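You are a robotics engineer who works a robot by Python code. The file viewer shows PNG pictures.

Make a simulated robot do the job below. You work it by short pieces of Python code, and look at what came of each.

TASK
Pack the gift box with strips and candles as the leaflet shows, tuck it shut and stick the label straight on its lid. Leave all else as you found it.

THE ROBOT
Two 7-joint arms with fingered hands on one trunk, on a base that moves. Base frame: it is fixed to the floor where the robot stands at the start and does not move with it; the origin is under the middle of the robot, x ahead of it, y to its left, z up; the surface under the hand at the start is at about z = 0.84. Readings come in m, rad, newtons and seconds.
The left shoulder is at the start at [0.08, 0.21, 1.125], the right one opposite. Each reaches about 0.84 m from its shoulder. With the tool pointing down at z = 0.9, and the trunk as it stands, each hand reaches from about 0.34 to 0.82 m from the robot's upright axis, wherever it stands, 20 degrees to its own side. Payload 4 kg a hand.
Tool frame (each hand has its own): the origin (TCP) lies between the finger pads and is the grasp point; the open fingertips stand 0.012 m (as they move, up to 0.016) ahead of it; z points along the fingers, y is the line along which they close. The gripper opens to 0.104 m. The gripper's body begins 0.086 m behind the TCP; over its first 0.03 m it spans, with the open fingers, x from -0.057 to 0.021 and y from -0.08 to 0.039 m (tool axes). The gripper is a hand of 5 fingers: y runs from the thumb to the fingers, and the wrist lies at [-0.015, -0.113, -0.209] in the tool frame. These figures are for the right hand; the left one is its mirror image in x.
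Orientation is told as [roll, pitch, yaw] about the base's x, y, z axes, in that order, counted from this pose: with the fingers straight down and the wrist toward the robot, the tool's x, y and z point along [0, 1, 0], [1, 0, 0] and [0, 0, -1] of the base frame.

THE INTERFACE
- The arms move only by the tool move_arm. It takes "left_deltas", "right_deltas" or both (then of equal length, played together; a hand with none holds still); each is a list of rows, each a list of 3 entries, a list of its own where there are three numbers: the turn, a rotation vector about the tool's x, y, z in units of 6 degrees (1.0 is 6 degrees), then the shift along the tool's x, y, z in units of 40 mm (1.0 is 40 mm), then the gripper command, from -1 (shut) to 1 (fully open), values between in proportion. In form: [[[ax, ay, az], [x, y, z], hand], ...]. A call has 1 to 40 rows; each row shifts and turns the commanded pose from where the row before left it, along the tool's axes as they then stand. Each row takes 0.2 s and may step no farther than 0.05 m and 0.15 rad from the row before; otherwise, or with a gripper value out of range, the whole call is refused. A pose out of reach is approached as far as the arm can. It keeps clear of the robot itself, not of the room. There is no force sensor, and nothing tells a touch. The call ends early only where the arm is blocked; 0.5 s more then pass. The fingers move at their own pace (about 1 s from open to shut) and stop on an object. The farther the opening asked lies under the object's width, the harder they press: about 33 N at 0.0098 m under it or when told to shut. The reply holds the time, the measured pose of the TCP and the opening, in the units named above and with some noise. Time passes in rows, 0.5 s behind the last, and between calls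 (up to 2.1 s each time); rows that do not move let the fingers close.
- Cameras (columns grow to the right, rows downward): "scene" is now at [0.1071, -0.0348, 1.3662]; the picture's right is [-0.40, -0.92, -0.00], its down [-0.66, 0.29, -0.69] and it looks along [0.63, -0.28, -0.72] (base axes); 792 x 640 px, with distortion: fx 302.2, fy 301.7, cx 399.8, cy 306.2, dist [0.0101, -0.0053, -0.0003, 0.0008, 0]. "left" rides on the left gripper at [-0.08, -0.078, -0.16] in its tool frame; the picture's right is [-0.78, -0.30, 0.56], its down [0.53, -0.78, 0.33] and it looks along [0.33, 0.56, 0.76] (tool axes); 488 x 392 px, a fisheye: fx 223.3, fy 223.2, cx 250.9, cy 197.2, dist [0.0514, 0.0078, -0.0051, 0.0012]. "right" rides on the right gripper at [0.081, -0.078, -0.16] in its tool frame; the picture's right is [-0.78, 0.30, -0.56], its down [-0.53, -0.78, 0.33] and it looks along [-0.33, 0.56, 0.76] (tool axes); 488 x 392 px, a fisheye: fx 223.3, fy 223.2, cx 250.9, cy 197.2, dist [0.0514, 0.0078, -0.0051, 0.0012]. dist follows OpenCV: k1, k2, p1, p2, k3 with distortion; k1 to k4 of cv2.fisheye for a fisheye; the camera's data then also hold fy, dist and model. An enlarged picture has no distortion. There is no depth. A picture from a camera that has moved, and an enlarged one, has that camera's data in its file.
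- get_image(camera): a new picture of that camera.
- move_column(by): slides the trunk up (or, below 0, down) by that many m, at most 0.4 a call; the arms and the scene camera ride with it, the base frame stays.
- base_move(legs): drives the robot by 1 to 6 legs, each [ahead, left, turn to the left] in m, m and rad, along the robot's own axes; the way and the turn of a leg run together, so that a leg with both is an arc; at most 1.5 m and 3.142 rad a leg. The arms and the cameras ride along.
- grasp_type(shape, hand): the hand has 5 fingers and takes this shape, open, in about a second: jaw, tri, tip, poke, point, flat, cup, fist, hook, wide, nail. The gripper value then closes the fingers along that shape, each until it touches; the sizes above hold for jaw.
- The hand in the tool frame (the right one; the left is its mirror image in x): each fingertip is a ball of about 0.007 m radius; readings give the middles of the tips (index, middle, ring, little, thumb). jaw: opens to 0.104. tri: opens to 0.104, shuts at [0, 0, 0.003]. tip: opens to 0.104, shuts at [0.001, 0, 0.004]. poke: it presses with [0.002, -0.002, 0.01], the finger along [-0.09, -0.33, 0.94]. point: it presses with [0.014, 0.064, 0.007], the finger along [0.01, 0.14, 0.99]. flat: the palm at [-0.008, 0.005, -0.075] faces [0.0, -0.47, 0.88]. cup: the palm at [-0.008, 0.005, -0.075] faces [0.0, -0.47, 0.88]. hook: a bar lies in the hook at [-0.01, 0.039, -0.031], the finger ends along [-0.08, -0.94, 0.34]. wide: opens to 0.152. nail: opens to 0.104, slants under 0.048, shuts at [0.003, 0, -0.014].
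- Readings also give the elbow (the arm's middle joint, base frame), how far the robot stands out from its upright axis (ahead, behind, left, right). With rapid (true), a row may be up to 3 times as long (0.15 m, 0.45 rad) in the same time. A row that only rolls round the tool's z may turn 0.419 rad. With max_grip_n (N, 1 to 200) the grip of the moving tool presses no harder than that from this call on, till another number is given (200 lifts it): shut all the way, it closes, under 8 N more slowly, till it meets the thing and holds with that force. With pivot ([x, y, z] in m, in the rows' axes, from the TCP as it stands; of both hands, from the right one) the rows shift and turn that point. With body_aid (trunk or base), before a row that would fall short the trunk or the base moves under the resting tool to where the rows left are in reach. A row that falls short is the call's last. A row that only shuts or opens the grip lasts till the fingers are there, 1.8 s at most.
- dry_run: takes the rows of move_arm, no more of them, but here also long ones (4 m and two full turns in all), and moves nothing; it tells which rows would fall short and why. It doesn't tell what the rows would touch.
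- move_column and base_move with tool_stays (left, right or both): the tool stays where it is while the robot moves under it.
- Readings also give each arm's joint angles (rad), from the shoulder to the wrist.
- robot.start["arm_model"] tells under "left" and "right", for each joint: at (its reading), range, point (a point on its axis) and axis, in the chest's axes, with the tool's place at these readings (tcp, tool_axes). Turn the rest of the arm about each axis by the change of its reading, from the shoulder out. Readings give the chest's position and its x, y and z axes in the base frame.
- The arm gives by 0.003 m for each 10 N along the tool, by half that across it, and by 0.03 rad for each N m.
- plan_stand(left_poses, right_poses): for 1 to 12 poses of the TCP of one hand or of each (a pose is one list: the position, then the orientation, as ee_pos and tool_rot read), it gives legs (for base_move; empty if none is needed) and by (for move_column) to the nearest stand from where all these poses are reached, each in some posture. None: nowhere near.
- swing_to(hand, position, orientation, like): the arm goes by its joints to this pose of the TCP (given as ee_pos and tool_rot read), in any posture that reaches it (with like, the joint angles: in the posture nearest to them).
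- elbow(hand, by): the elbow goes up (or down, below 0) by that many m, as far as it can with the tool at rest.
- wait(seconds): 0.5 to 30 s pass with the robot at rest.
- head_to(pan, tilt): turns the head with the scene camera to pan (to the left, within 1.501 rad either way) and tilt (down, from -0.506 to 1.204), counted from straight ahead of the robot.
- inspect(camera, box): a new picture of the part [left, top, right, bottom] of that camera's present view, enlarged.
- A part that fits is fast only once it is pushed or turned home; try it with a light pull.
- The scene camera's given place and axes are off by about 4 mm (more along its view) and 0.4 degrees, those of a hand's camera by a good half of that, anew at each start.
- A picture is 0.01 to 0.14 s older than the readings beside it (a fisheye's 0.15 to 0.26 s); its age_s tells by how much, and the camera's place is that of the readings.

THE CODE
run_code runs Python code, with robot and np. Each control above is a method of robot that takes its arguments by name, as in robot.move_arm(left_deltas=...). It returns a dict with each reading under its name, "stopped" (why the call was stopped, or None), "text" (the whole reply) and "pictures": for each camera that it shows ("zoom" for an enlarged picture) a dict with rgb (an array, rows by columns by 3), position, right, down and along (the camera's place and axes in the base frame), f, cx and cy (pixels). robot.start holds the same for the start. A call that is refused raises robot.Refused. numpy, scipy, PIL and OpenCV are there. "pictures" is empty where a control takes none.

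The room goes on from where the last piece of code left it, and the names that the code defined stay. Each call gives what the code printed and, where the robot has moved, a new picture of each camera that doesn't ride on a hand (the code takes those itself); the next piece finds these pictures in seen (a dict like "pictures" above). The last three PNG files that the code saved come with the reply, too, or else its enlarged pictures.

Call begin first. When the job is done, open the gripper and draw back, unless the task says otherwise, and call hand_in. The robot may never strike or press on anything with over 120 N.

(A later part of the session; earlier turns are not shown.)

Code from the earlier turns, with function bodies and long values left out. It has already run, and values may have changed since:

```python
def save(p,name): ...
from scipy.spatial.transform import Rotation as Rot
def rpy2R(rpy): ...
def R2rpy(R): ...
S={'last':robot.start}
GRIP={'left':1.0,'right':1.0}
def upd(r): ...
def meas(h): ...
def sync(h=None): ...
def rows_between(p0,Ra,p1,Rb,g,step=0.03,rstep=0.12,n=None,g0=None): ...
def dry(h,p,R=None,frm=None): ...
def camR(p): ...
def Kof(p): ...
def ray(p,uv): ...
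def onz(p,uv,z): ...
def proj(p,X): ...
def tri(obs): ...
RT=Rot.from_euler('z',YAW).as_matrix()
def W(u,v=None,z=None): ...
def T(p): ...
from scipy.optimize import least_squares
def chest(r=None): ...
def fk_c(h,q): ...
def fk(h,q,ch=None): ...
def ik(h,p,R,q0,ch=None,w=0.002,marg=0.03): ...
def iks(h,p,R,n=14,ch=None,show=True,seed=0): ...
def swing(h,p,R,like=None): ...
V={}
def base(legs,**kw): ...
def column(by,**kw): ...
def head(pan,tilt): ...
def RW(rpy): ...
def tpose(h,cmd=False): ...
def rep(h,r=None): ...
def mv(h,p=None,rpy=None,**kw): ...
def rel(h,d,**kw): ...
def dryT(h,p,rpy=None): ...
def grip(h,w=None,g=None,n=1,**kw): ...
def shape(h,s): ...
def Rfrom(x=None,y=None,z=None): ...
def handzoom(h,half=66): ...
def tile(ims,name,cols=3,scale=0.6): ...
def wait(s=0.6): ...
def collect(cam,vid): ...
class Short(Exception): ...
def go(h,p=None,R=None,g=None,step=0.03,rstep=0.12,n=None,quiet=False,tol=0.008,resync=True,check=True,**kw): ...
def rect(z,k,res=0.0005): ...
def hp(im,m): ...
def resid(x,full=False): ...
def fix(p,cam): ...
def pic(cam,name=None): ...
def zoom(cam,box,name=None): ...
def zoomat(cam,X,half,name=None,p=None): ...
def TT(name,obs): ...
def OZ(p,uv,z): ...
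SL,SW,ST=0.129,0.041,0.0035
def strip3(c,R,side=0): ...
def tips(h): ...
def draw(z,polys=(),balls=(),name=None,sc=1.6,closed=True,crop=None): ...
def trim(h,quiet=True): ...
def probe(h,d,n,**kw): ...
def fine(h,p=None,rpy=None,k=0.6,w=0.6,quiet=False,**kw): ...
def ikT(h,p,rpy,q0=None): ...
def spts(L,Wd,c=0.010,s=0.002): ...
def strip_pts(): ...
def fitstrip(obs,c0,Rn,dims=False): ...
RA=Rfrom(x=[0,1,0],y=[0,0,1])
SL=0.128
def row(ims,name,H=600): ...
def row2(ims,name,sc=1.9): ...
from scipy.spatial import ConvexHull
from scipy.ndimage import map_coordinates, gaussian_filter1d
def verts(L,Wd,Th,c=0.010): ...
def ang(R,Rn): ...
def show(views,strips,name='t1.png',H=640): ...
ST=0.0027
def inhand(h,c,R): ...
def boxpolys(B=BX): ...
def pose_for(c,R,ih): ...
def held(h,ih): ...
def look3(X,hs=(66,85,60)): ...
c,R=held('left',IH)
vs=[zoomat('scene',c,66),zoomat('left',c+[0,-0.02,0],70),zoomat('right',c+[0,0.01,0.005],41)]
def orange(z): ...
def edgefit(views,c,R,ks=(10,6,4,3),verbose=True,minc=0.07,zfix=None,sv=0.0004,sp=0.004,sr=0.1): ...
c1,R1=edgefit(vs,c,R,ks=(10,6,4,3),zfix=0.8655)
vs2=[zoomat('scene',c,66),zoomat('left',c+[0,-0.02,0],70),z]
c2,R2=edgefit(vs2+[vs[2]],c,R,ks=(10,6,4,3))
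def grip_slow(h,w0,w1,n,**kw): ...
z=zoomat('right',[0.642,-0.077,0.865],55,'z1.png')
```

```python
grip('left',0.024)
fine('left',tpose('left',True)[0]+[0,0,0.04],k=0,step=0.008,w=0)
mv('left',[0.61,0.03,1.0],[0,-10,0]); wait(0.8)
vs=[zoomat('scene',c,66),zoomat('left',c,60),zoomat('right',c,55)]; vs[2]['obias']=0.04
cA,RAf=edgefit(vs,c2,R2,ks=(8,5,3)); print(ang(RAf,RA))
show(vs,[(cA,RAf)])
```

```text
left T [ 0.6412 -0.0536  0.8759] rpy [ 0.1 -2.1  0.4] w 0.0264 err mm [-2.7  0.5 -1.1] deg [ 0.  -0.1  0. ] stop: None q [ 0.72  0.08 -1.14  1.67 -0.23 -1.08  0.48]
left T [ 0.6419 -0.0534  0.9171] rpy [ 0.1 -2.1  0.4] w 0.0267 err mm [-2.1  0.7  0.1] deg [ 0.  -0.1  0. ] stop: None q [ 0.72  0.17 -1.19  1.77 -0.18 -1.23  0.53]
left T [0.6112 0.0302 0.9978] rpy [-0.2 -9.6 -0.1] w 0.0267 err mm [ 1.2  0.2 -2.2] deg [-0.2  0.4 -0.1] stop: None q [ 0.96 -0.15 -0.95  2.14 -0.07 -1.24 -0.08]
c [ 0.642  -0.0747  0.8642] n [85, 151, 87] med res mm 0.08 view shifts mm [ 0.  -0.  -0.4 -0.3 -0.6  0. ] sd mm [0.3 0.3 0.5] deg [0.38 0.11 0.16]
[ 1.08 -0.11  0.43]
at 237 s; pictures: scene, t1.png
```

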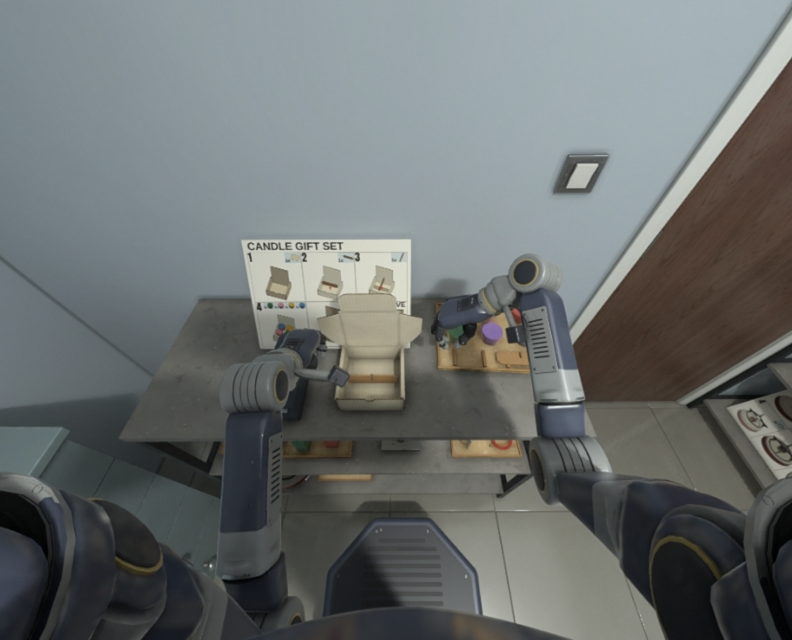

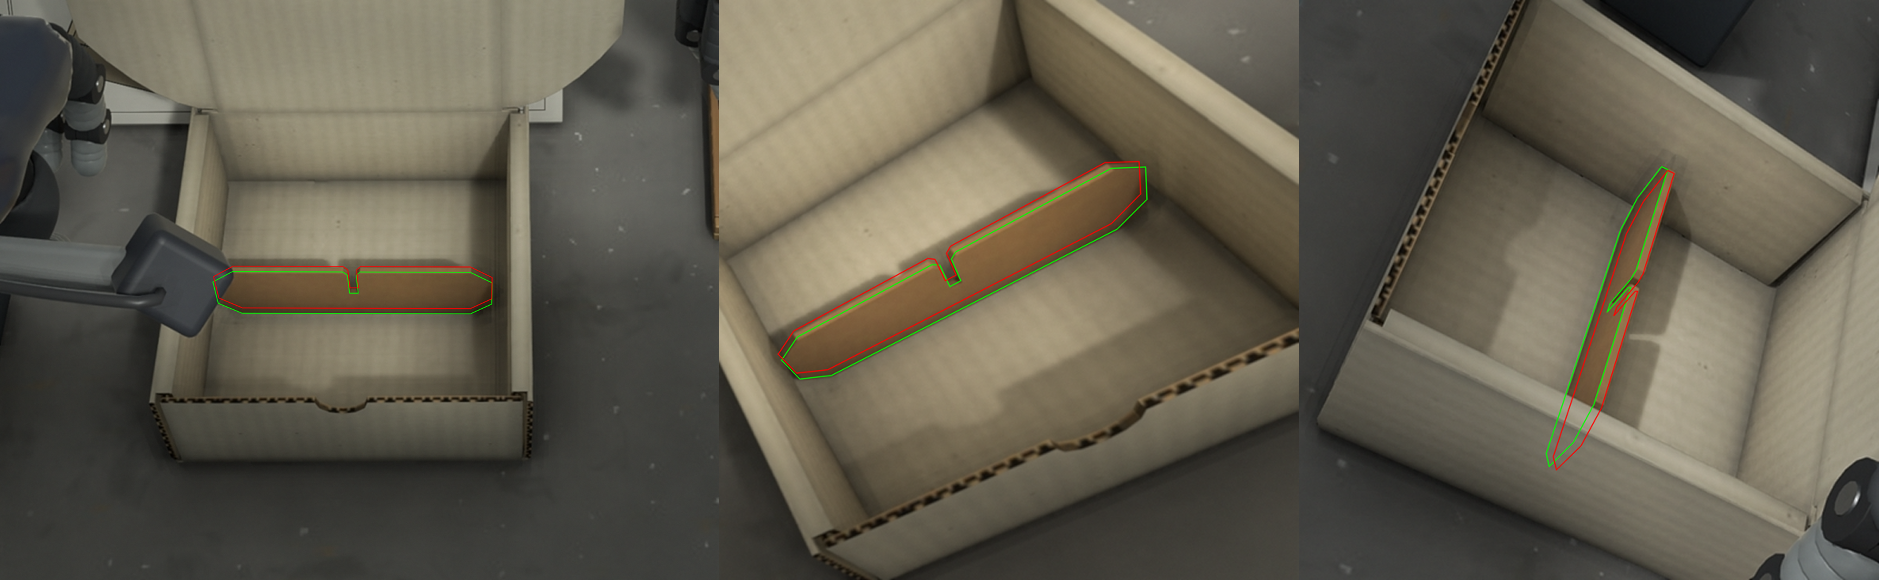

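```python
mv('left',[0.56,0.12,1.08],[0,-30,0])
mv('right',[0.70,-0.42,1.0],[0,0,20])
shape('right','tip'); grip('right',0.07)
mv('right',[0.7745,-0.499,0.94],[0,0,0]); fine('right')
V['h1']=zoomat('right',[0.76,-0.485,0.87],80,'z1.png')
V['h2']=zoomat('scene',[0.80,-0.40,0.87],66,'z2.png')
```

```text
left T [0.5578 0.1193 1.0823] rpy [  0.4 -30.1  -0.5] w 0.0267 err mm [-2.2 -0.7  2.3] deg [ 0.3 -0.1 -0.3] stop: None q [ 1.03 -0.41 -0.31  2.42  0.68 -1.16 -0.8 ]
right T [ 0.6971 -0.4213  1.0002] rpy [-0.1  0.2 19.8] w 0.0093 err mm [-2.9 -1.3  0.2] deg [-0.1  0.2 -0.2] stop: None q [ 0.38  0.44 -0.08  1.65  0.4  -1.55 -0.54]
right tip 0.0961 [[0.0019, 0.0554, 0.005], [-0.0087, -0.0038, -0.0451], [-0.0253, -0.0067, -0.0549], [-0.0367, -0.0087, -0.0611], [0.0002, -0.0568, 0.0024]]
right T [ 0.6977 -0.4203  0.9999] rpy [-0.1  0.2 20.2] w 0.0709 err mm [-2.3 -0.3 -0.1] deg [-0.1  0.1  0.2] stop: None q [ 0.38  0.44 -0.08  1.65  0.4  -1.55 -0.55]
right T [ 0.7748 -0.5003  0.9399] rpy [ 0.2 -0.2 -0.1] w 0.0709 err mm [ 0.3 -1.3 -0.1] deg [ 0.2 -0.2 -0.1] stop: None q [ 0.38  0.58 -0.02  1.22  0.24 -1.19 -0.37]
right T [ 0.775  -0.4999  0.9415] rpy [ 0.2 -0.2 -0.1] w 0.0709 err mm [ 0.5 -0.9  1.5] deg [ 0.2 -0.2 -0.1] stop: None q [ 0.38  0.58 -0.02  1.23  0.24 -1.19 -0.37]
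at 246 s; pictures: scene, z1.png, z2.png
```

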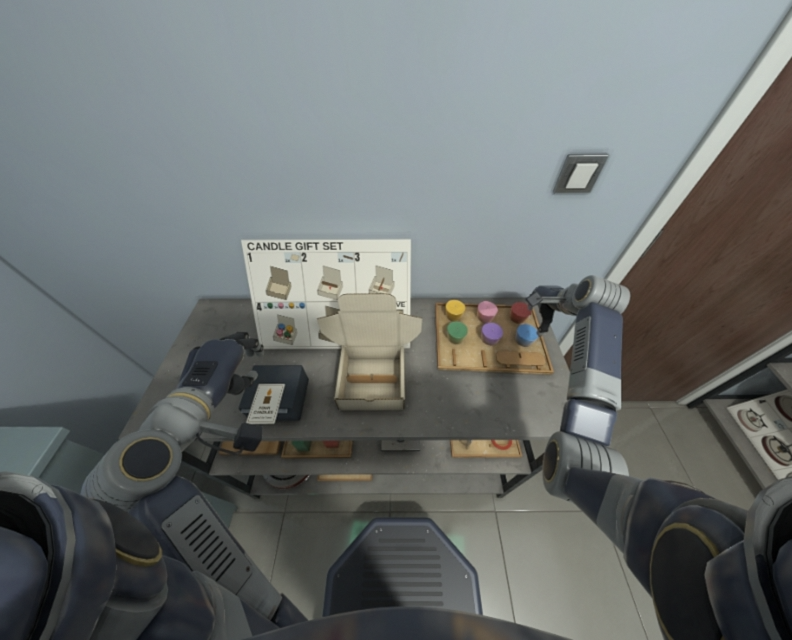

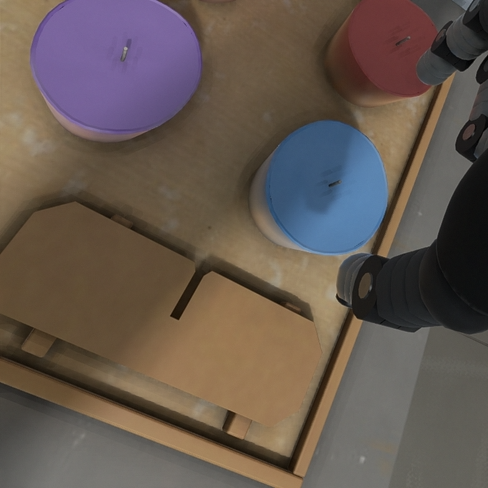

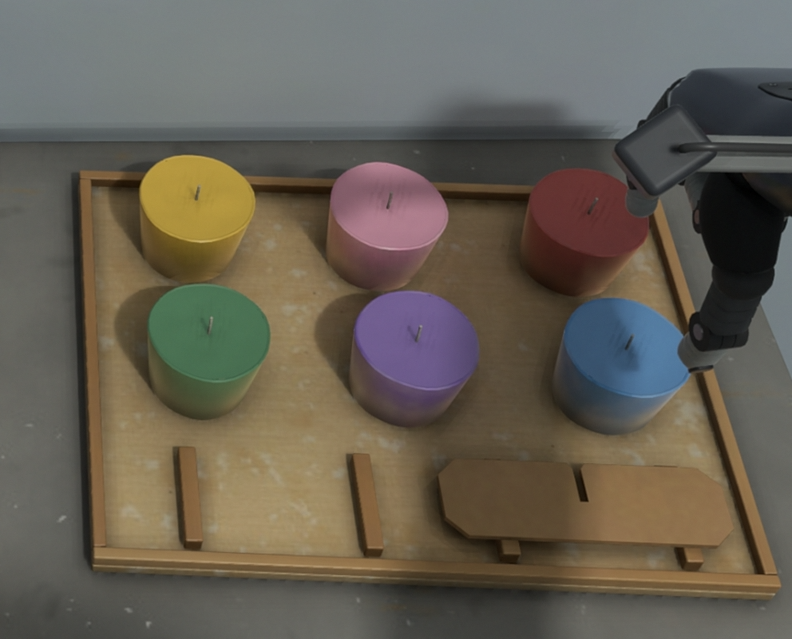

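```python
A,B=V['h1'],V['h2']
TT('blue',[(A,(329,185)),(B,(627,349))]);TT('purple',[(A,(124,60)),(B,(417,341))])
TT('blue wick top',[(A,(339,182)),(B,(632,336))])
def circ(c,r,z): 
    t=np.linspace(0,2*np.pi,48,endpoint=False); return np.c_[c[0]+r*np.cos(t),c[1]+r*np.sin(t),np.full(48,z)]
CZ=0.882
CN={n:OZ(B,uv,CZ) for n,uv in dict(yellow=(197,199),pink=(388,208),red=(591,215),green=(210,334),purple=(417,341),blue=(627,349)).items()}
print(CN)
cB=np.array([0.7088,-0.4698,0.8542]); RB0=Rfrom(x=[np.sin(np.radians(2.7)),np.cos(np.radians(2.7)),0],y=[1,0,0])
cB,RBf=fitstrip([(A,-1,{10:(76,201),11:(33,211),9:(193,261),7:(171,316),6:(179,320),4:(212,271),3:(314,321)}),(B,-1,{10:(455,460),11:(439,478),12:(445,514),13:(468,538),7:(580,501),6:(588,501),0:(718,545),1:(732,523),3:(700,469)})],cB,RB0)
P=[circ(c,0.0275,CZ) for c in CN.values()]+[circ(c,0.0275,0.845) for c in CN.values()]+[strip3(cB,RBf,-1)]
row([draw(A,P),draw(B,P)],'t1.png',780)
```

```text
blue [ 0.7747 -0.4983  0.8811] [0.4, 0.4]
purple [ 0.7786 -0.4015  0.8826] [0.5, 0.5]
blue wick top [ 0.7745 -0.4978  0.8915] [0.1, 0.1]
{'yellow': array([ 0.8658, -0.3098,  0.882 ]), 'pink': array([ 0.8599, -0.4036,  0.882 ]), 'red': array([ 0.8553, -0.5028,  0.882 ]), 'green': array([ 0.7826, -0.3062,  0.882 ]), 'purple': array([ 0.7786, -0.4019,  0.882 ]), 'blue': array([ 0.774 , -0.4983,  0.882 ])}
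centre [ 0.7084 -0.4692  0.8548] rot vs nominal deg [-1.45  0.58 -0.16] dL,dW [0. 0.] rms mm 0.85
at 246 s; pictures: t1.png
```

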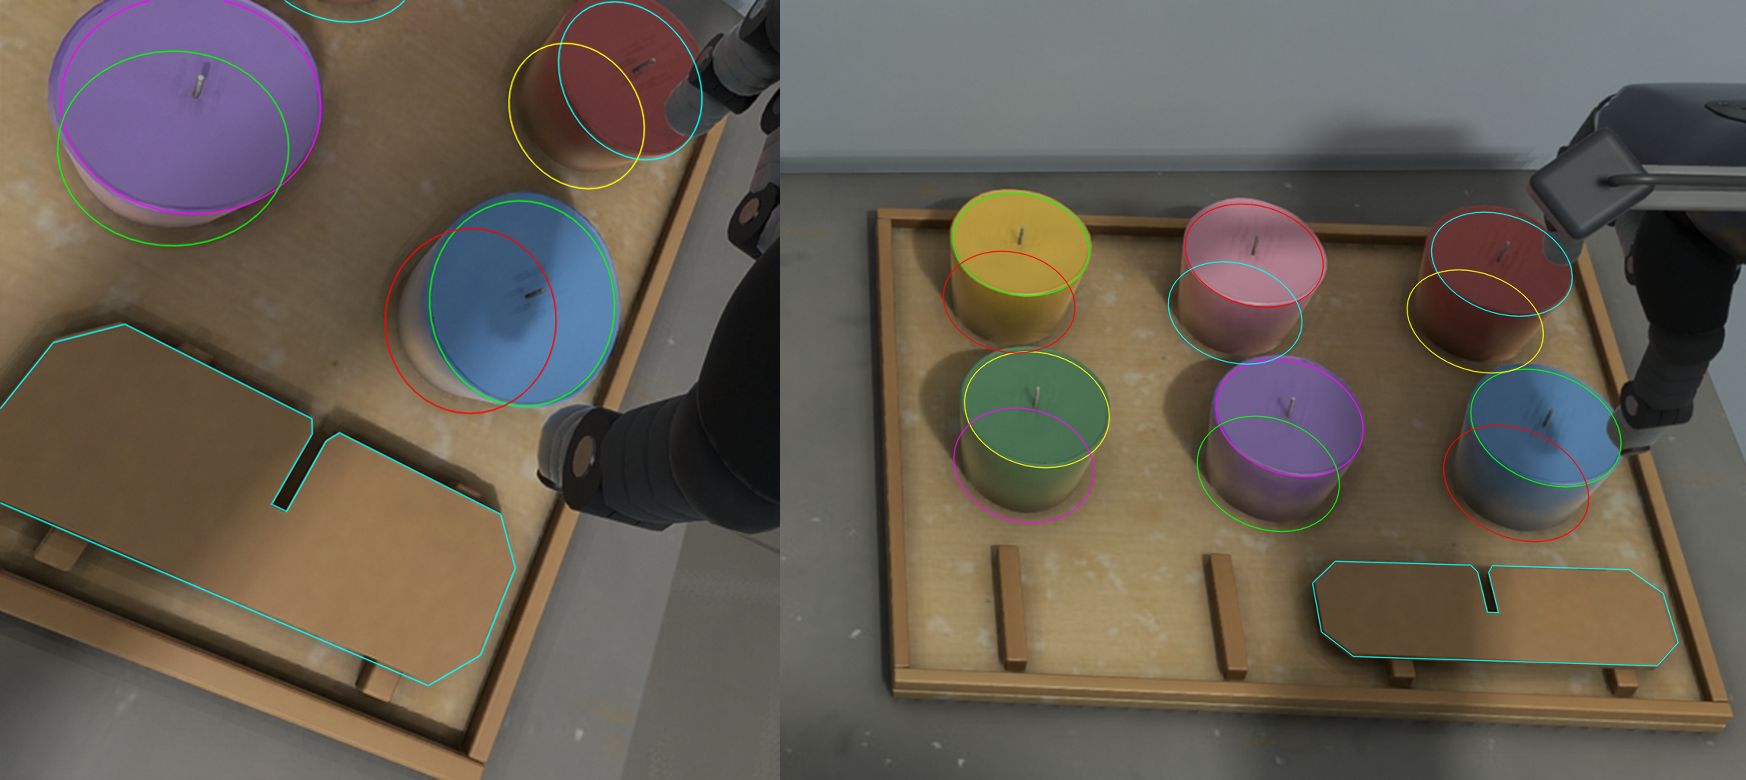

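```python
grip('right',0.067)
fine('right',[0.774,-0.498,0.905],step=0.015,quiet=True)
fine('right',[0.774,-0.498,0.882],step=0.008); fine('right')
z0=zoomat('right',[0.774,-0.498,0.88],65)
grip('right',0.058,quiet=True); grip('right',g=-1,max_grip_n=7); wait(0.5); print(S['last']['right_fingertips'],S['last']['right_gripper_width'])
fine('right',[0.772,-0.498,0.93],k=0,step=0.008)
z1=zoomat('right',[0.772,-0.498,0.928],65); z2=zoomat('scene',[0.772,-0.498,0.92],66)
row([z0,z1,z2],'t1.png')
```

```text
right T [ 0.775  -0.4999  0.9416] rpy [ 0.2 -0.2 -0.1] w 0.0631 err mm [ 0.5 -0.9  1.6] deg [ 0.2 -0.2 -0.1] stop: None q [ 0.38  0.58 -0.02  1.23  0.24 -1.19 -0.37]
right T [ 0.7736 -0.4976  0.8822] rpy [-0.2  0.1  0.1] w 0.0666 err mm [-0.4  0.4  0.2] deg [-0.2  0.1  0.1] stop: None q [ 0.37  0.53 -0.02  1.1   0.25 -1.03 -0.41]
right T [ 0.7736 -0.4976  0.8822] rpy [-0.2  0.1  0.1] w 0.0666 err mm [-0.4  0.4  0.2] deg [-0.2  0.1  0.1] stop: None q [ 0.37  0.53 -0.02  1.1   0.25 -1.03 -0.41]
right T [ 0.7735 -0.4978  0.882 ] rpy [-0.2  0.1  0.1] w 0.0498 err mm [-0.5  0.2  0. ] deg [-0.2  0.1  0.1] stop: None q [ 0.37  0.53 -0.02  1.1   0.25 -1.03 -0.41]
[[0.0002, 0.0311, 0.0036], [-0.0092, -0.0046, -0.0551], [-0.0252, -0.0065, -0.0628], [-0.0359, -0.0065, -0.0689], [0.0, -0.0345, 0.0033]] 0.0499
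right T [ 0.7724 -0.4992  0.9309] rpy [-0.2  0.1  0.1] w 0.0498 err mm [ 0.4 -1.2  0.9] deg [-0.2  0.1  0.1] stop: None q [ 0.37  0.56 -0.02  1.22  0.23 -1.17 -0.37]
at 256 s; pictures: scene, t1.png
```

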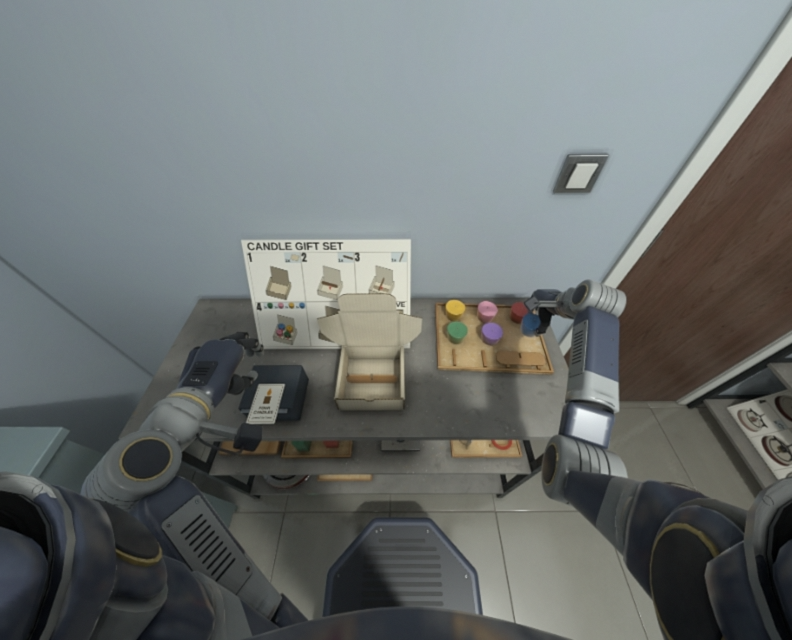

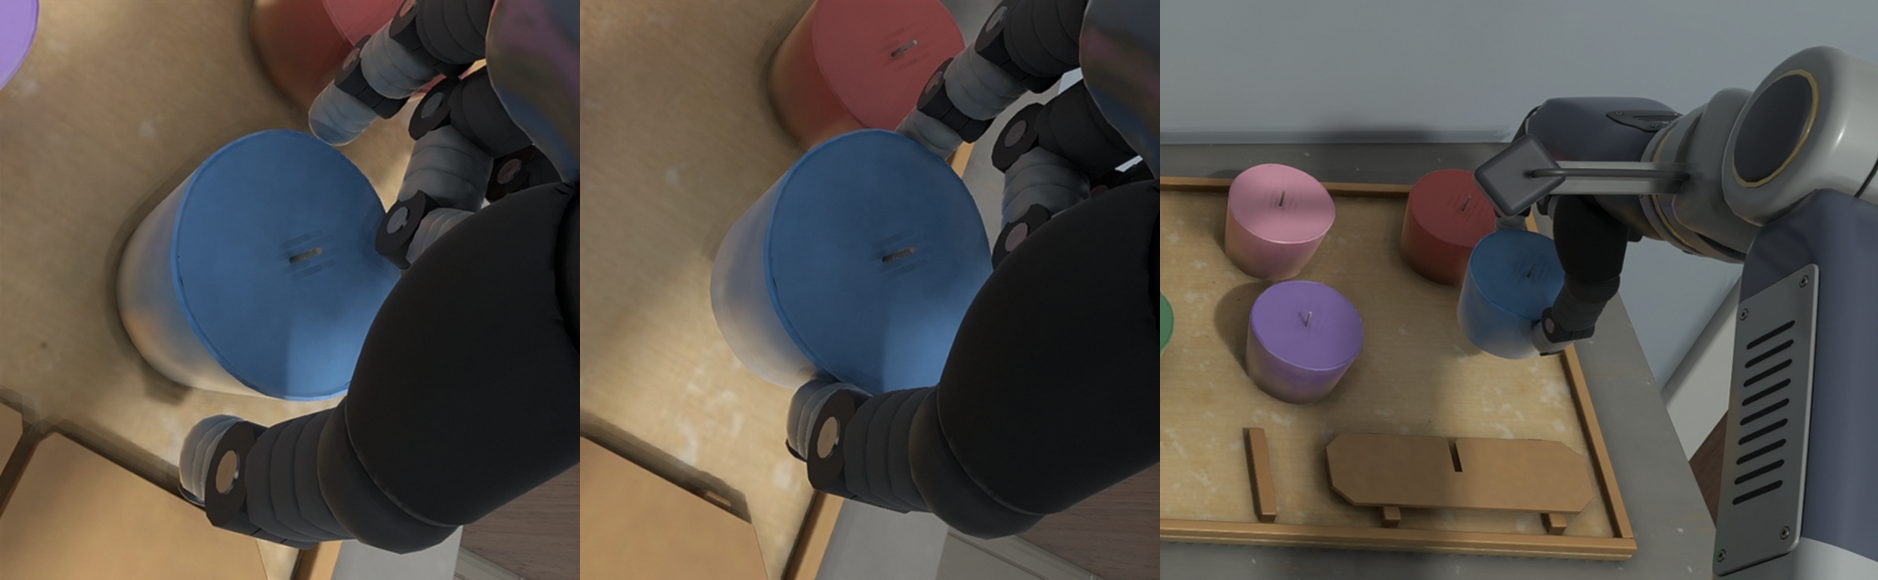

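```python
mv('right',[0.60,-0.42,0.93],step=0.025,quiet=True); fine('right',quiet=True)
fine('right',[0.60,-0.42,0.883],step=0.012); fine('right',[0.60,-0.42,0.8775],step=0.003)
grip_slow('right',0.045,0.072,4); wait(0.4)
fine('right',[0.60,-0.42,0.94],k=0,step=0.015)
z0=zoomat('right',[0.60,-0.42,0.88],65)
mv('right',[0.7075,-0.4902,0.93],[0,0,-2.8],quiet=True)
shape('right','tri'); grip('right',0.05,quiet=True)
fine('right',[0.7075,-0.4902,0.875],step=0.015); fine('right')
A=zoomat('right',[0.708,-0.48,0.856],70)
row([z0,draw(A,[strip3(cB,RBf,-1)])],'t1.png')
```

```text
right T [ 0.6011 -0.4201  0.8825] rpy [0.2 0.  0.1] w 0.0498 err mm [ 1.1 -0.1 -0.5] deg [0.2 0.  0.1] stop: None q [ 0.34 -0.09 -0.03  1.82  0.21 -1.11 -0.34]
right T [ 0.5996 -0.42    0.8781] rpy [-0.2  0.2 -0.3] w 0.0498 err mm [-0.4  0.   0.6] deg [-0.2  0.2 -0.3] stop: None q [ 0.34 -0.1  -0.04  1.81  0.19 -1.09 -0.33]
Traceback (most recent call last):
  File "code55", line 4, in <module>
    grip_slow('right',0.045,0.072,4); wait(0.4)
                                      ~~~~^^^^^
  File "code21", line 2, in wait
    def wait(s=0.6): return upd(robot.wait(seconds=s))
                                ~~~~~~~~~~^^^^^^^^^^^
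Refused: 0.4 is not a number from 0.5 to 30
at 264 s; pictures: scene
```

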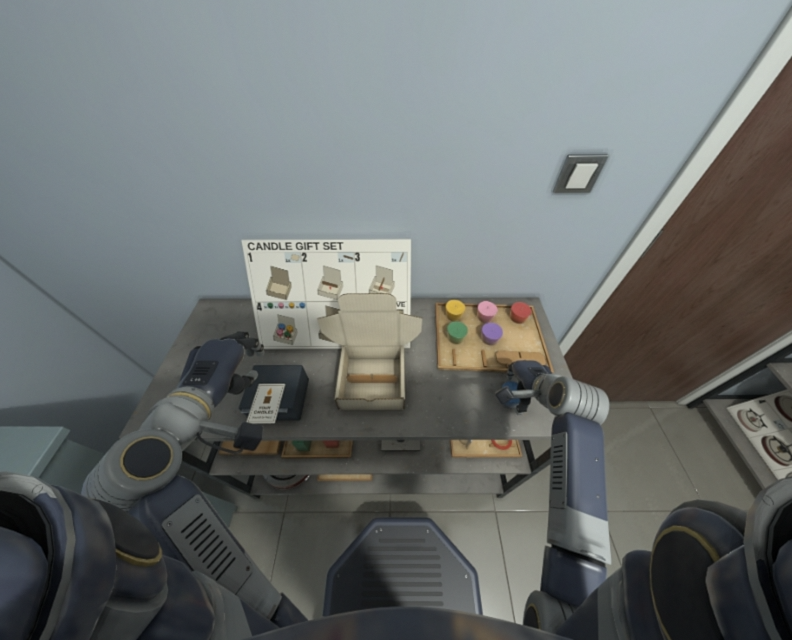

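```python
def wait(s=0.6): return upd(robot.wait(seconds=max(0.5,s)))
fine('right',[0.60,-0.42,0.94],k=0,step=0.015)
z0=zoomat('right',[0.60,-0.42,0.88],65)
mv('right',[0.7075,-0.4902,0.93],[0,0,-2.8],quiet=True)
shape('right','tri'); grip('right',0.05,quiet=True)
fine('right',[0.7075,-0.4902,0.875],step=0.015); fine('right')
A=zoomat('right',[0.708,-0.48,0.856],70)
row([z0,draw(A,[strip3(cB,RBf,-1)])],'t1.png')
```

```text
right T [ 0.5997 -0.4189  0.9373] rpy [-0.2  0.2 -0.3] w 0.0738 err mm [-0.3  1.1 -2.7] deg [-0.2  0.2 -0.3] stop: None q [ 0.33 -0.03 -0.03  1.96  0.18 -1.31 -0.28]
right tri 0.095 [[0.0089, 0.0551, 0.0043], [-0.0094, 0.055, 0.0045], [-0.025, -0.0064, -0.0567], [-0.0357, -0.0082, -0.0621], [0.0002, -0.0587, 0.0013]]
right T [ 0.7045 -0.4903  0.8754] rpy [ 0.2 -0.1 -2.9] w 0.0495 err mm [-3.  -0.1  0.4] deg [ 0.2 -0.1 -0.1] stop: None q [ 0.38  0.3   0.02  1.39  0.23 -1.08 -0.39]
right T [ 0.7071 -0.4908  0.8753] rpy [-0.2  0.  -2.4] w 0.0495 err mm [-0.4 -0.6  0.3] deg [-0.2  0.   0.4] stop: None q [ 0.38  0.3   0.01  1.38  0.22 -1.08 -0.39]
at 273 s; pictures: scene, t1.png
```

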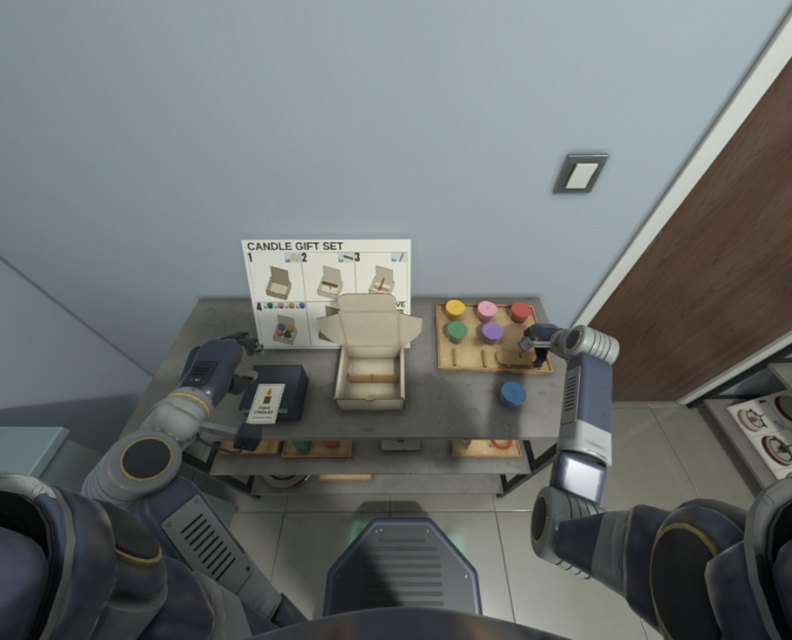

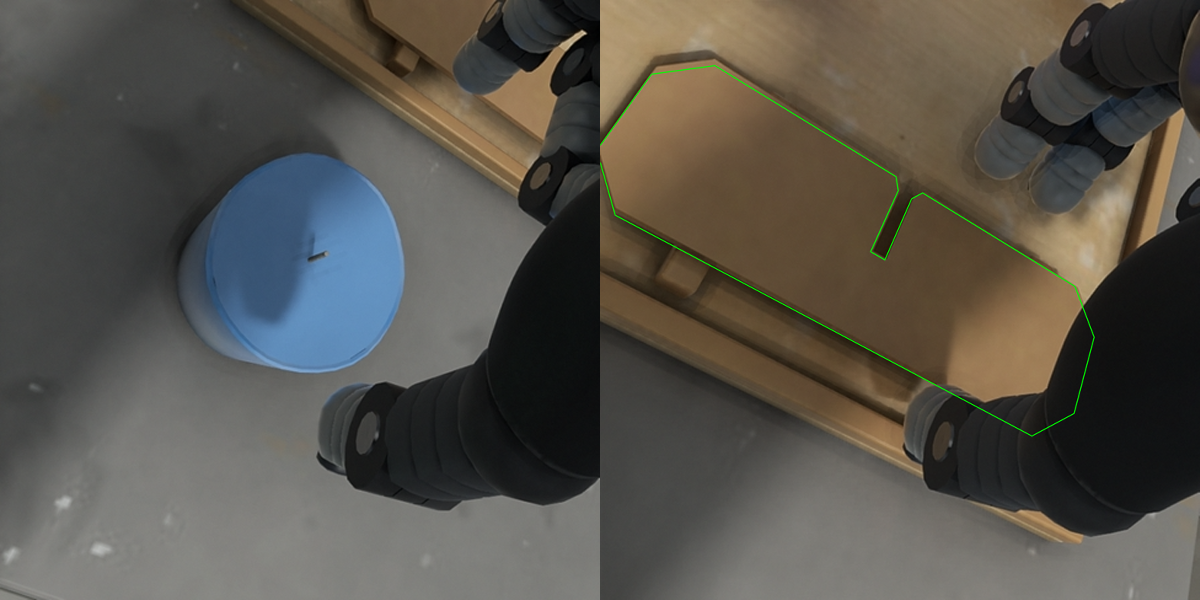

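```python
off=np.array([-0.007,-0.1402,0])
fine('right',off+[0.7135,-0.350,0.864],step=0.005)
fine('right',off+[0.720,-0.350,0.8618],step=0.004)
fine('right',off+[0.7265,-0.350,0.8608],k=0.3,step=0.003)
fine('right',off+[0.7255,-0.350,0.8576],k=0.6,step=0.003)
print(tips('right')[[0,1,4]])
fine('right',off+[0.7235,-0.350,0.8576],k=0.3,g=2*0.043/0.104-1,w=0)
grip('right',g=-1,max_grip_n=7); wait(0.6); print(S['last']['right_fingertips'],S['last']['right_gripper_width'])
A=zoomat('right',off+[0.72,-0.34,0.856],65)
fine('right',off+[0.7215,-0.350,0.885],k=0,step=0.006); print(S['last']['right_fingertips'])
B=zoomat('right',off+[0.72,-0.335,0.88],85); row([A,B],'t1.png')
```

```text
right T [ 0.707  -0.4903  0.8635] rpy [-0.3  0.1 -3.1] w 0.0503 err mm [ 0.5 -0.1 -0.5] deg [-0.3  0.1 -0.3] stop: None q [ 0.37  0.3   0.02  1.35  0.22 -1.04 -0.39]
right T [ 0.7135 -0.4903  0.8651] rpy [ 0.3  0.  -2.9] w 0.0513 err mm [ 0.5 -0.1  3.3] deg [ 0.3 -0.  -0.1] stop: None q [ 0.37  0.32  0.02  1.32  0.23 -1.04 -0.39]
right T [ 0.7191 -0.4909  0.8601] rpy [ 0.3 -0.3 -3. ] w 0.0497 err mm [-0.4 -0.7 -0.7] deg [ 0.3 -0.4 -0.2] stop: None q [ 0.37  0.33  0.02  1.29  0.23 -1.01 -0.39]
right T [ 0.7179 -0.4901  0.8593] rpy [-0.2 -0.2 -2.3] w 0.0497 err mm [-0.6  0.1  1.7] deg [-0.2 -0.2  0.5] stop: None q [ 0.37  0.33  0.01  1.29  0.23 -1.   -0.4 ]
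[[ 0.7502 -0.4827  0.8553]
 [ 0.7502 -0.5007  0.8551]
 [ 0.685  -0.4884  0.8562]]
right T [ 0.7164 -0.4889  0.858 ] rpy [-0.1  0.2 -2.5] w 0.0423 err mm [-0.1  1.3  0.4] deg [-0.1  0.2  0.3] stop: None q [ 0.37  0.33  0.01  1.29  0.23 -1.01 -0.4 ]
right T [ 0.7165 -0.4889  0.8582] rpy [-0.2  0.2 -2.5] w 0.0387 err mm [0.  1.3 0.6] deg [-0.2  0.2  0.3] stop: None q [ 0.37  0.33  0.01  1.29  0.23 -1.01 -0.4 ]
[[0.0079, 0.0256, 0.0029], [-0.0091, 0.0272, 0.0038], [-0.025, -0.0067, -0.0644], [-0.0353, -0.007, -0.069], [-0.0007, -0.0243, 0.0027]] 0.0373
right T [ 0.7151 -0.4914  0.8857] rpy [-0.1  0.3 -2.5] w 0.037 err mm [ 0.6 -1.2  0.7] deg [-0.1  0.3  0.3] stop: None q [ 0.37  0.34  0.01  1.37  0.22 -1.1  -0.38]
[[0.0079, 0.0256, 0.0029], [-0.0091, 0.0272, 0.0038], [-0.0256, -0.005, -0.0643], [-0.0366, -0.0059, -0.0698], [-0.0007, -0.0243, 0.0027]]
at 283 s; pictures: scene, t1.png
```

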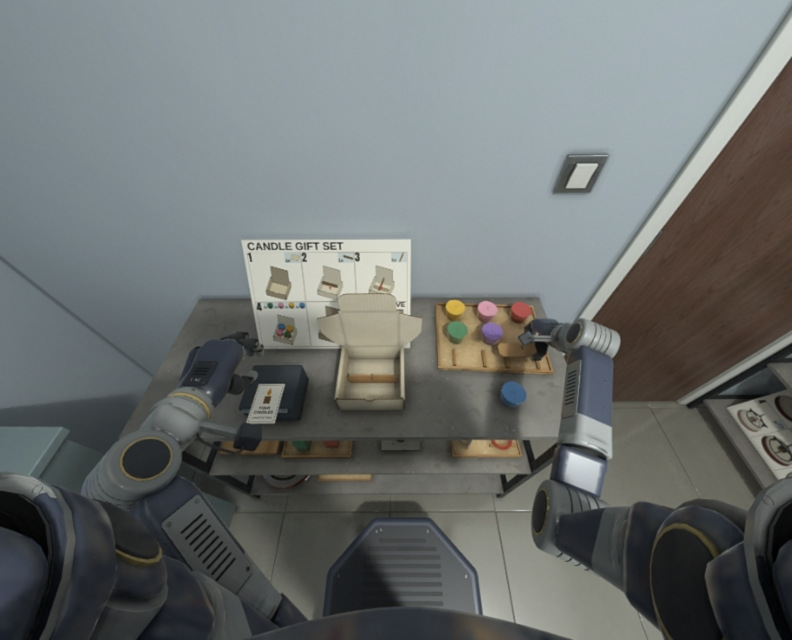

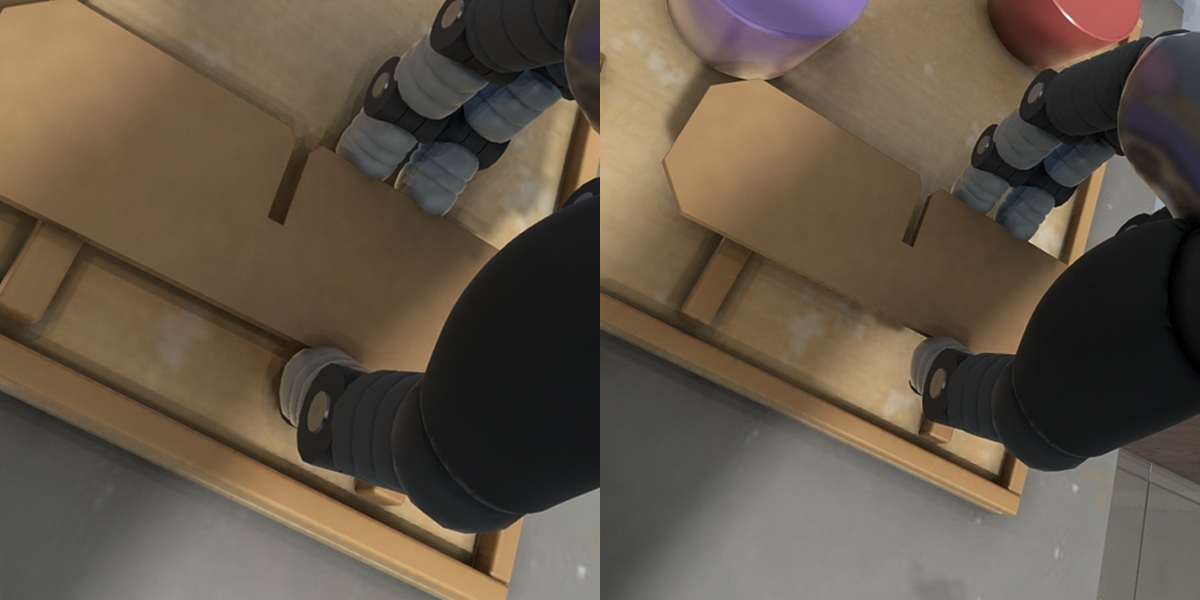

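```python
mv('right',[0.70,-0.47,0.97],step=0.02,quiet=True)
lam=np.radians(12)
IHB_R=Rfrom(y=[0,0,-1],z=[np.sin(lam),np.cos(lam),0])   # left tool axes in the strip frame
print(IHB_R)
RBfinal=Rfrom(x=[1,0,0],y=[0,0,-1])
for P,o in [([0.63,-0.27,1.02],[0,0,-15]),([0.63,-0.27,1.02],[0,0,0]),([0.63,-0.25,1.02],[0,5,-25])]:
    Rr=RT.T@RW(o); ikT('right',P,o); ikT('left',list(np.round(P+Rr@np.array([0.043,-0.0145,0.003]),3)),Rr@IHB_R,q0=[0.3,-0.1,-1,1.06,0.5,1.38,-0.6])
ikT('left',[0.664,-0.075,0.92],RBfinal@IHB_R,q0=[ 0.44,0.65,-0.93,1.1,1.13,-1.33,-1.3 ])
```

```text
[[ 0.9781  0.      0.2079]
 [-0.2079  0.      0.9781]
 [ 0.     -1.      0.    ]]
right [0.63, -0.27, 1.02] [0, 0, -15] q [-0.12  0.28 -0.28  1.96 -0.31 -1.7   0.55] e 0.0 mm 0.0 deg elbow [ 0.31 -0.36  1.03]
left [np.float64(0.627), np.float64(-0.225), np.float64(1.017)]  q [-0.35  0.26 -0.95  0.9   1.04  1.55 -0.91] e 0.0 mm 0.0 deg elbow [0.32 0.05 1.03]
right [0.63, -0.27, 1.02] [0, 0, 0] q [-0.04  0.25 -0.26  2.   -0.12 -1.62  0.27] e 0.0 mm 0.0 deg elbow [ 0.31 -0.36  1.03]
left [np.float64(0.616), np.float64(-0.227), np.float64(1.017)]  q [-0.73  0.4  -0.76  0.7   1.29  1.83 -1.08] e 0.1 mm 0.0 deg elbow [0.34 0.   1.04]
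right [0.63, -0.25, 1.02] [0, 5, -25] q [-0.23  0.39 -0.26  1.85 -0.35 -1.86  0.76] e 0.0 mm 0.0 deg elbow [ 0.35 -0.34  1.04]
left [np.float64(0.635), np.float64(-0.205), np.float64(1.018)]  q [ 0.2   0.02 -1.08  1.15  0.6   1.14 -0.66] e 0.0 mm 0.0 deg elbow [0.24 0.08 1.02]
left [0.664, -0.075, 0.92]  q [ 0.58  0.55 -0.96  1.4   0.99 -1.32 -1.29] e 0.0 mm 0.0 deg elbow [0.37 0.16 1.06]
at 285 s; pictures: scene
```

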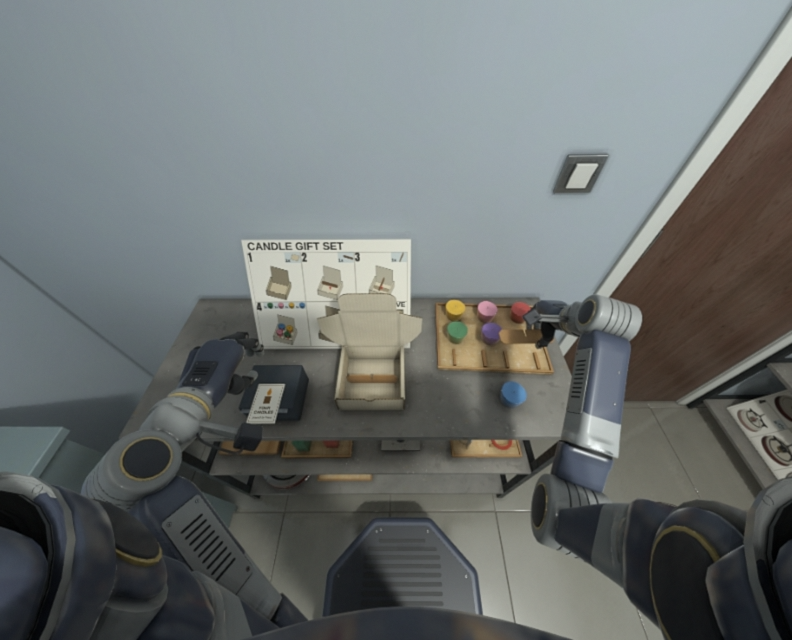

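```python
mv('right',[0.63,-0.25,1.02],[0,0,-25],step=0.025); fine('right')
pr,Rr=tpose('right'); cB=pr+Rr@np.array([0.022,0.001,0.003]); RBm=Rr.copy()
RLB=RBm@IHB_R; PLB=cB+RBm@np.array([0.022,-0.0145,0])
grip('left',0.02,quiet=True)
pre=PLB-0.09*RLB[:,2]+[0,0.08,0]
print(pre); print(dryT('left',[0.58,0.08,1.06],[0,-90,0]))
mv('left',[0.58,0.08,1.06],[0,-90,0])
print(dryT('left',pre,RLB))
mv('left',pre,RLB); wait(0.7)
vs=[zoomat('scene',cB,66),zoomat('left',cB,60),zoomat('right',cB,95)]; vs[2]['obias']=0.04
cB,RBm=edgefit(vs,cB,RBm,ks=(20,12,8,5,3)); print(ang(RBm,Rr),inhand('right',cB,RBm)[0]); show(vs,[(cB,RBm)])
```

```text
right T [ 0.6302 -0.2477  1.0186] rpy [ -0.2  -0.6 -25. ] w 0.037 err mm [ 0.2  2.3 -1.4] deg [-0.4 -0.5 -0. ] stop: None q [-0.25  0.33 -0.31  1.89 -0.45 -1.8   0.8 ]
right T [ 0.6301 -0.249   1.0185] rpy [ -0.    0.1 -25. ] w 0.0379 err mm [ 0.1  1.  -1.5] deg [0.  0.1 0. ] stop: None q [-0.24  0.34 -0.3   1.89 -0.44 -1.8   0.79]
[ 0.5488 -0.1032  1.0156]
every row is in reach
left fingertips at the last pose, as now bent (base frame): [[0.571, -0.137, 1.077], [0.578, -0.12, 1.077], [0.528, -0.084, 1.054], [0.525, -0.071, 1.053], [0.573, -0.127, 1.045]]
left T [0.5785 0.0824 1.0596] rpy [-125.7  -89.7  125.8] w 0.0186 err mm [-1.5  2.4 -0.4] deg [-0.3 -0.2  0.1] stop: None q [-0.8  -0.59  0.4   1.56  0.53  1.24 -0.29]
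every row is in reach
left fingertips at the last pose, as now bent (base frame): [[0.477, -0.297, 1.032], [0.487, -0.282, 1.032], [0.447, -0.236, 1.008], [0.448, -0.223, 1.006], [0.482, -0.289, 0.997]]
left T [ 0.5494 -0.1025  1.0156] rpy [ 157.7  -89.9 -170.4] w 0.0186 err mm [ 0.6  0.7 -0. ] deg [-0.  -0.2  0.3] stop: None q [-0.85 -0.35  0.02  1.34  0.49  1.36 -0.51]
c [ 0.6404 -0.2288  1.0192] n [29, 142, 62] med res mm 0.09 view shifts mm [ 0.3 -0.5 -0.2  0.4  0.1  0.6] sd mm [0.3 0.3 0.3] deg [0.09 0.14 0.19]
[-0.11 -0.12  2.57] [0.0229 0.0008 0.0015]
at 296 s; pictures: scene, t1.png
```

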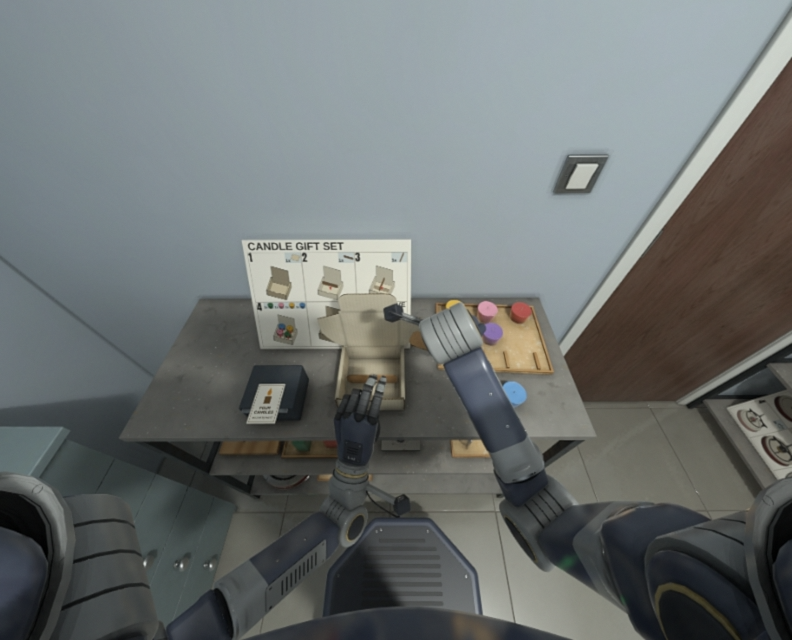

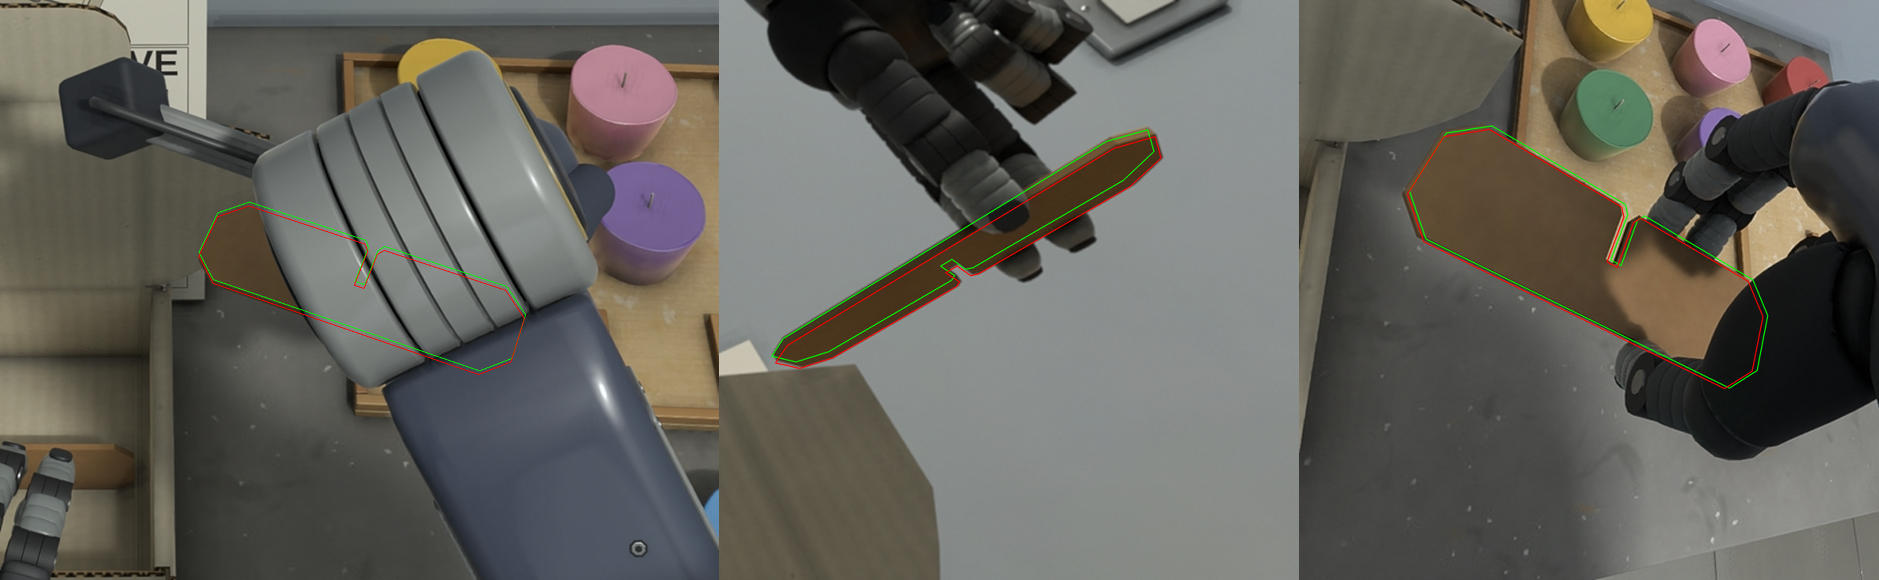

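```python
RLB=RBm@IHB_R; PLB=cB+RBm@np.array([0.022,-0.0142,0])
mv('left',PLB+RBm@np.array([0.008,-0.04,0]),RLB,step=0.025); fine('left',quiet=True)
fine('left',PLB+RBm@np.array([0.002,-0.008,0]),RLB,step=0.01)
fine('left',PLB,RLB,step=0.005); fine('left')
z0=zoomat('right',cB,95)
grip('left',0.009,quiet=True); grip('left',g=-1,max_grip_n=14); wait(0.7); rep('right'); print(S['last']['left_fingertips'])
row([z0,zoomat('right',cB,95),zoomat('left',cB,70)],'t1.png')
```

```text
left T [ 0.6012 -0.1811  1.0188] rpy [-26.5 -89.7  15.7] w 0.0186 err mm [-0.5 -0.8 -0.3] deg [ 0.   0.3 -0.4] stop: None q [-0.84 -0.06 -0.07  1.16  0.57  1.31 -0.65]
left T [ 0.6291 -0.1984  1.019 ] rpy [-172.6  -90.   162.4] w 0.0186 err mm [ 0.1 -0.3 -0.2] deg [0.1 0.  0.2] stop: None q [-0.82  0.04 -0.06  1.06  0.56  1.3  -0.63]
left T [ 0.6347 -0.2032  1.0199] rpy [-171.9  -89.8  161.7] w 0.0186 err mm [-1.  -0.2  0.7] deg [ 0.  -0.1  0.2] stop: None q [-0.82  0.07 -0.05  1.03  0.56  1.29 -0.63]
left T [ 0.6353 -0.2034  1.0191] rpy [-172.9  -89.8  162.8] w 0.0186 err mm [-0.4 -0.4 -0.1] deg [ 0.  -0.1  0.3] stop: None q [-0.82  0.07 -0.05  1.03  0.56  1.3  -0.63]
left T [ 0.6354 -0.2034  1.0191] rpy [178.7 -89.8 171.1] w 0.0065 err mm [-0.2 -0.4 -0.1] deg [ 0.1 -0.1  0.3] stop: None q [-0.82  0.07 -0.05  1.03  0.56  1.3  -0.63]
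right T [ 0.6302 -0.2496  1.0212] rpy [  0.    0.2 -25. ] w 0.0371 err mm [0.2 0.4 1.2] deg [0.1 0.2 0. ] stop: None q [-0.21  0.34 -0.34  1.89 -0.43 -1.81  0.8 ]
[[-0.0084, 0.0068, 0.003], [0.0094, 0.007, 0.003], [0.0255, -0.0041, -0.0646], [0.0366, -0.0058, -0.0711], [-0.0009, -0.0046, 0.0012]]
at 306 s; pictures: scene, t1.png
```

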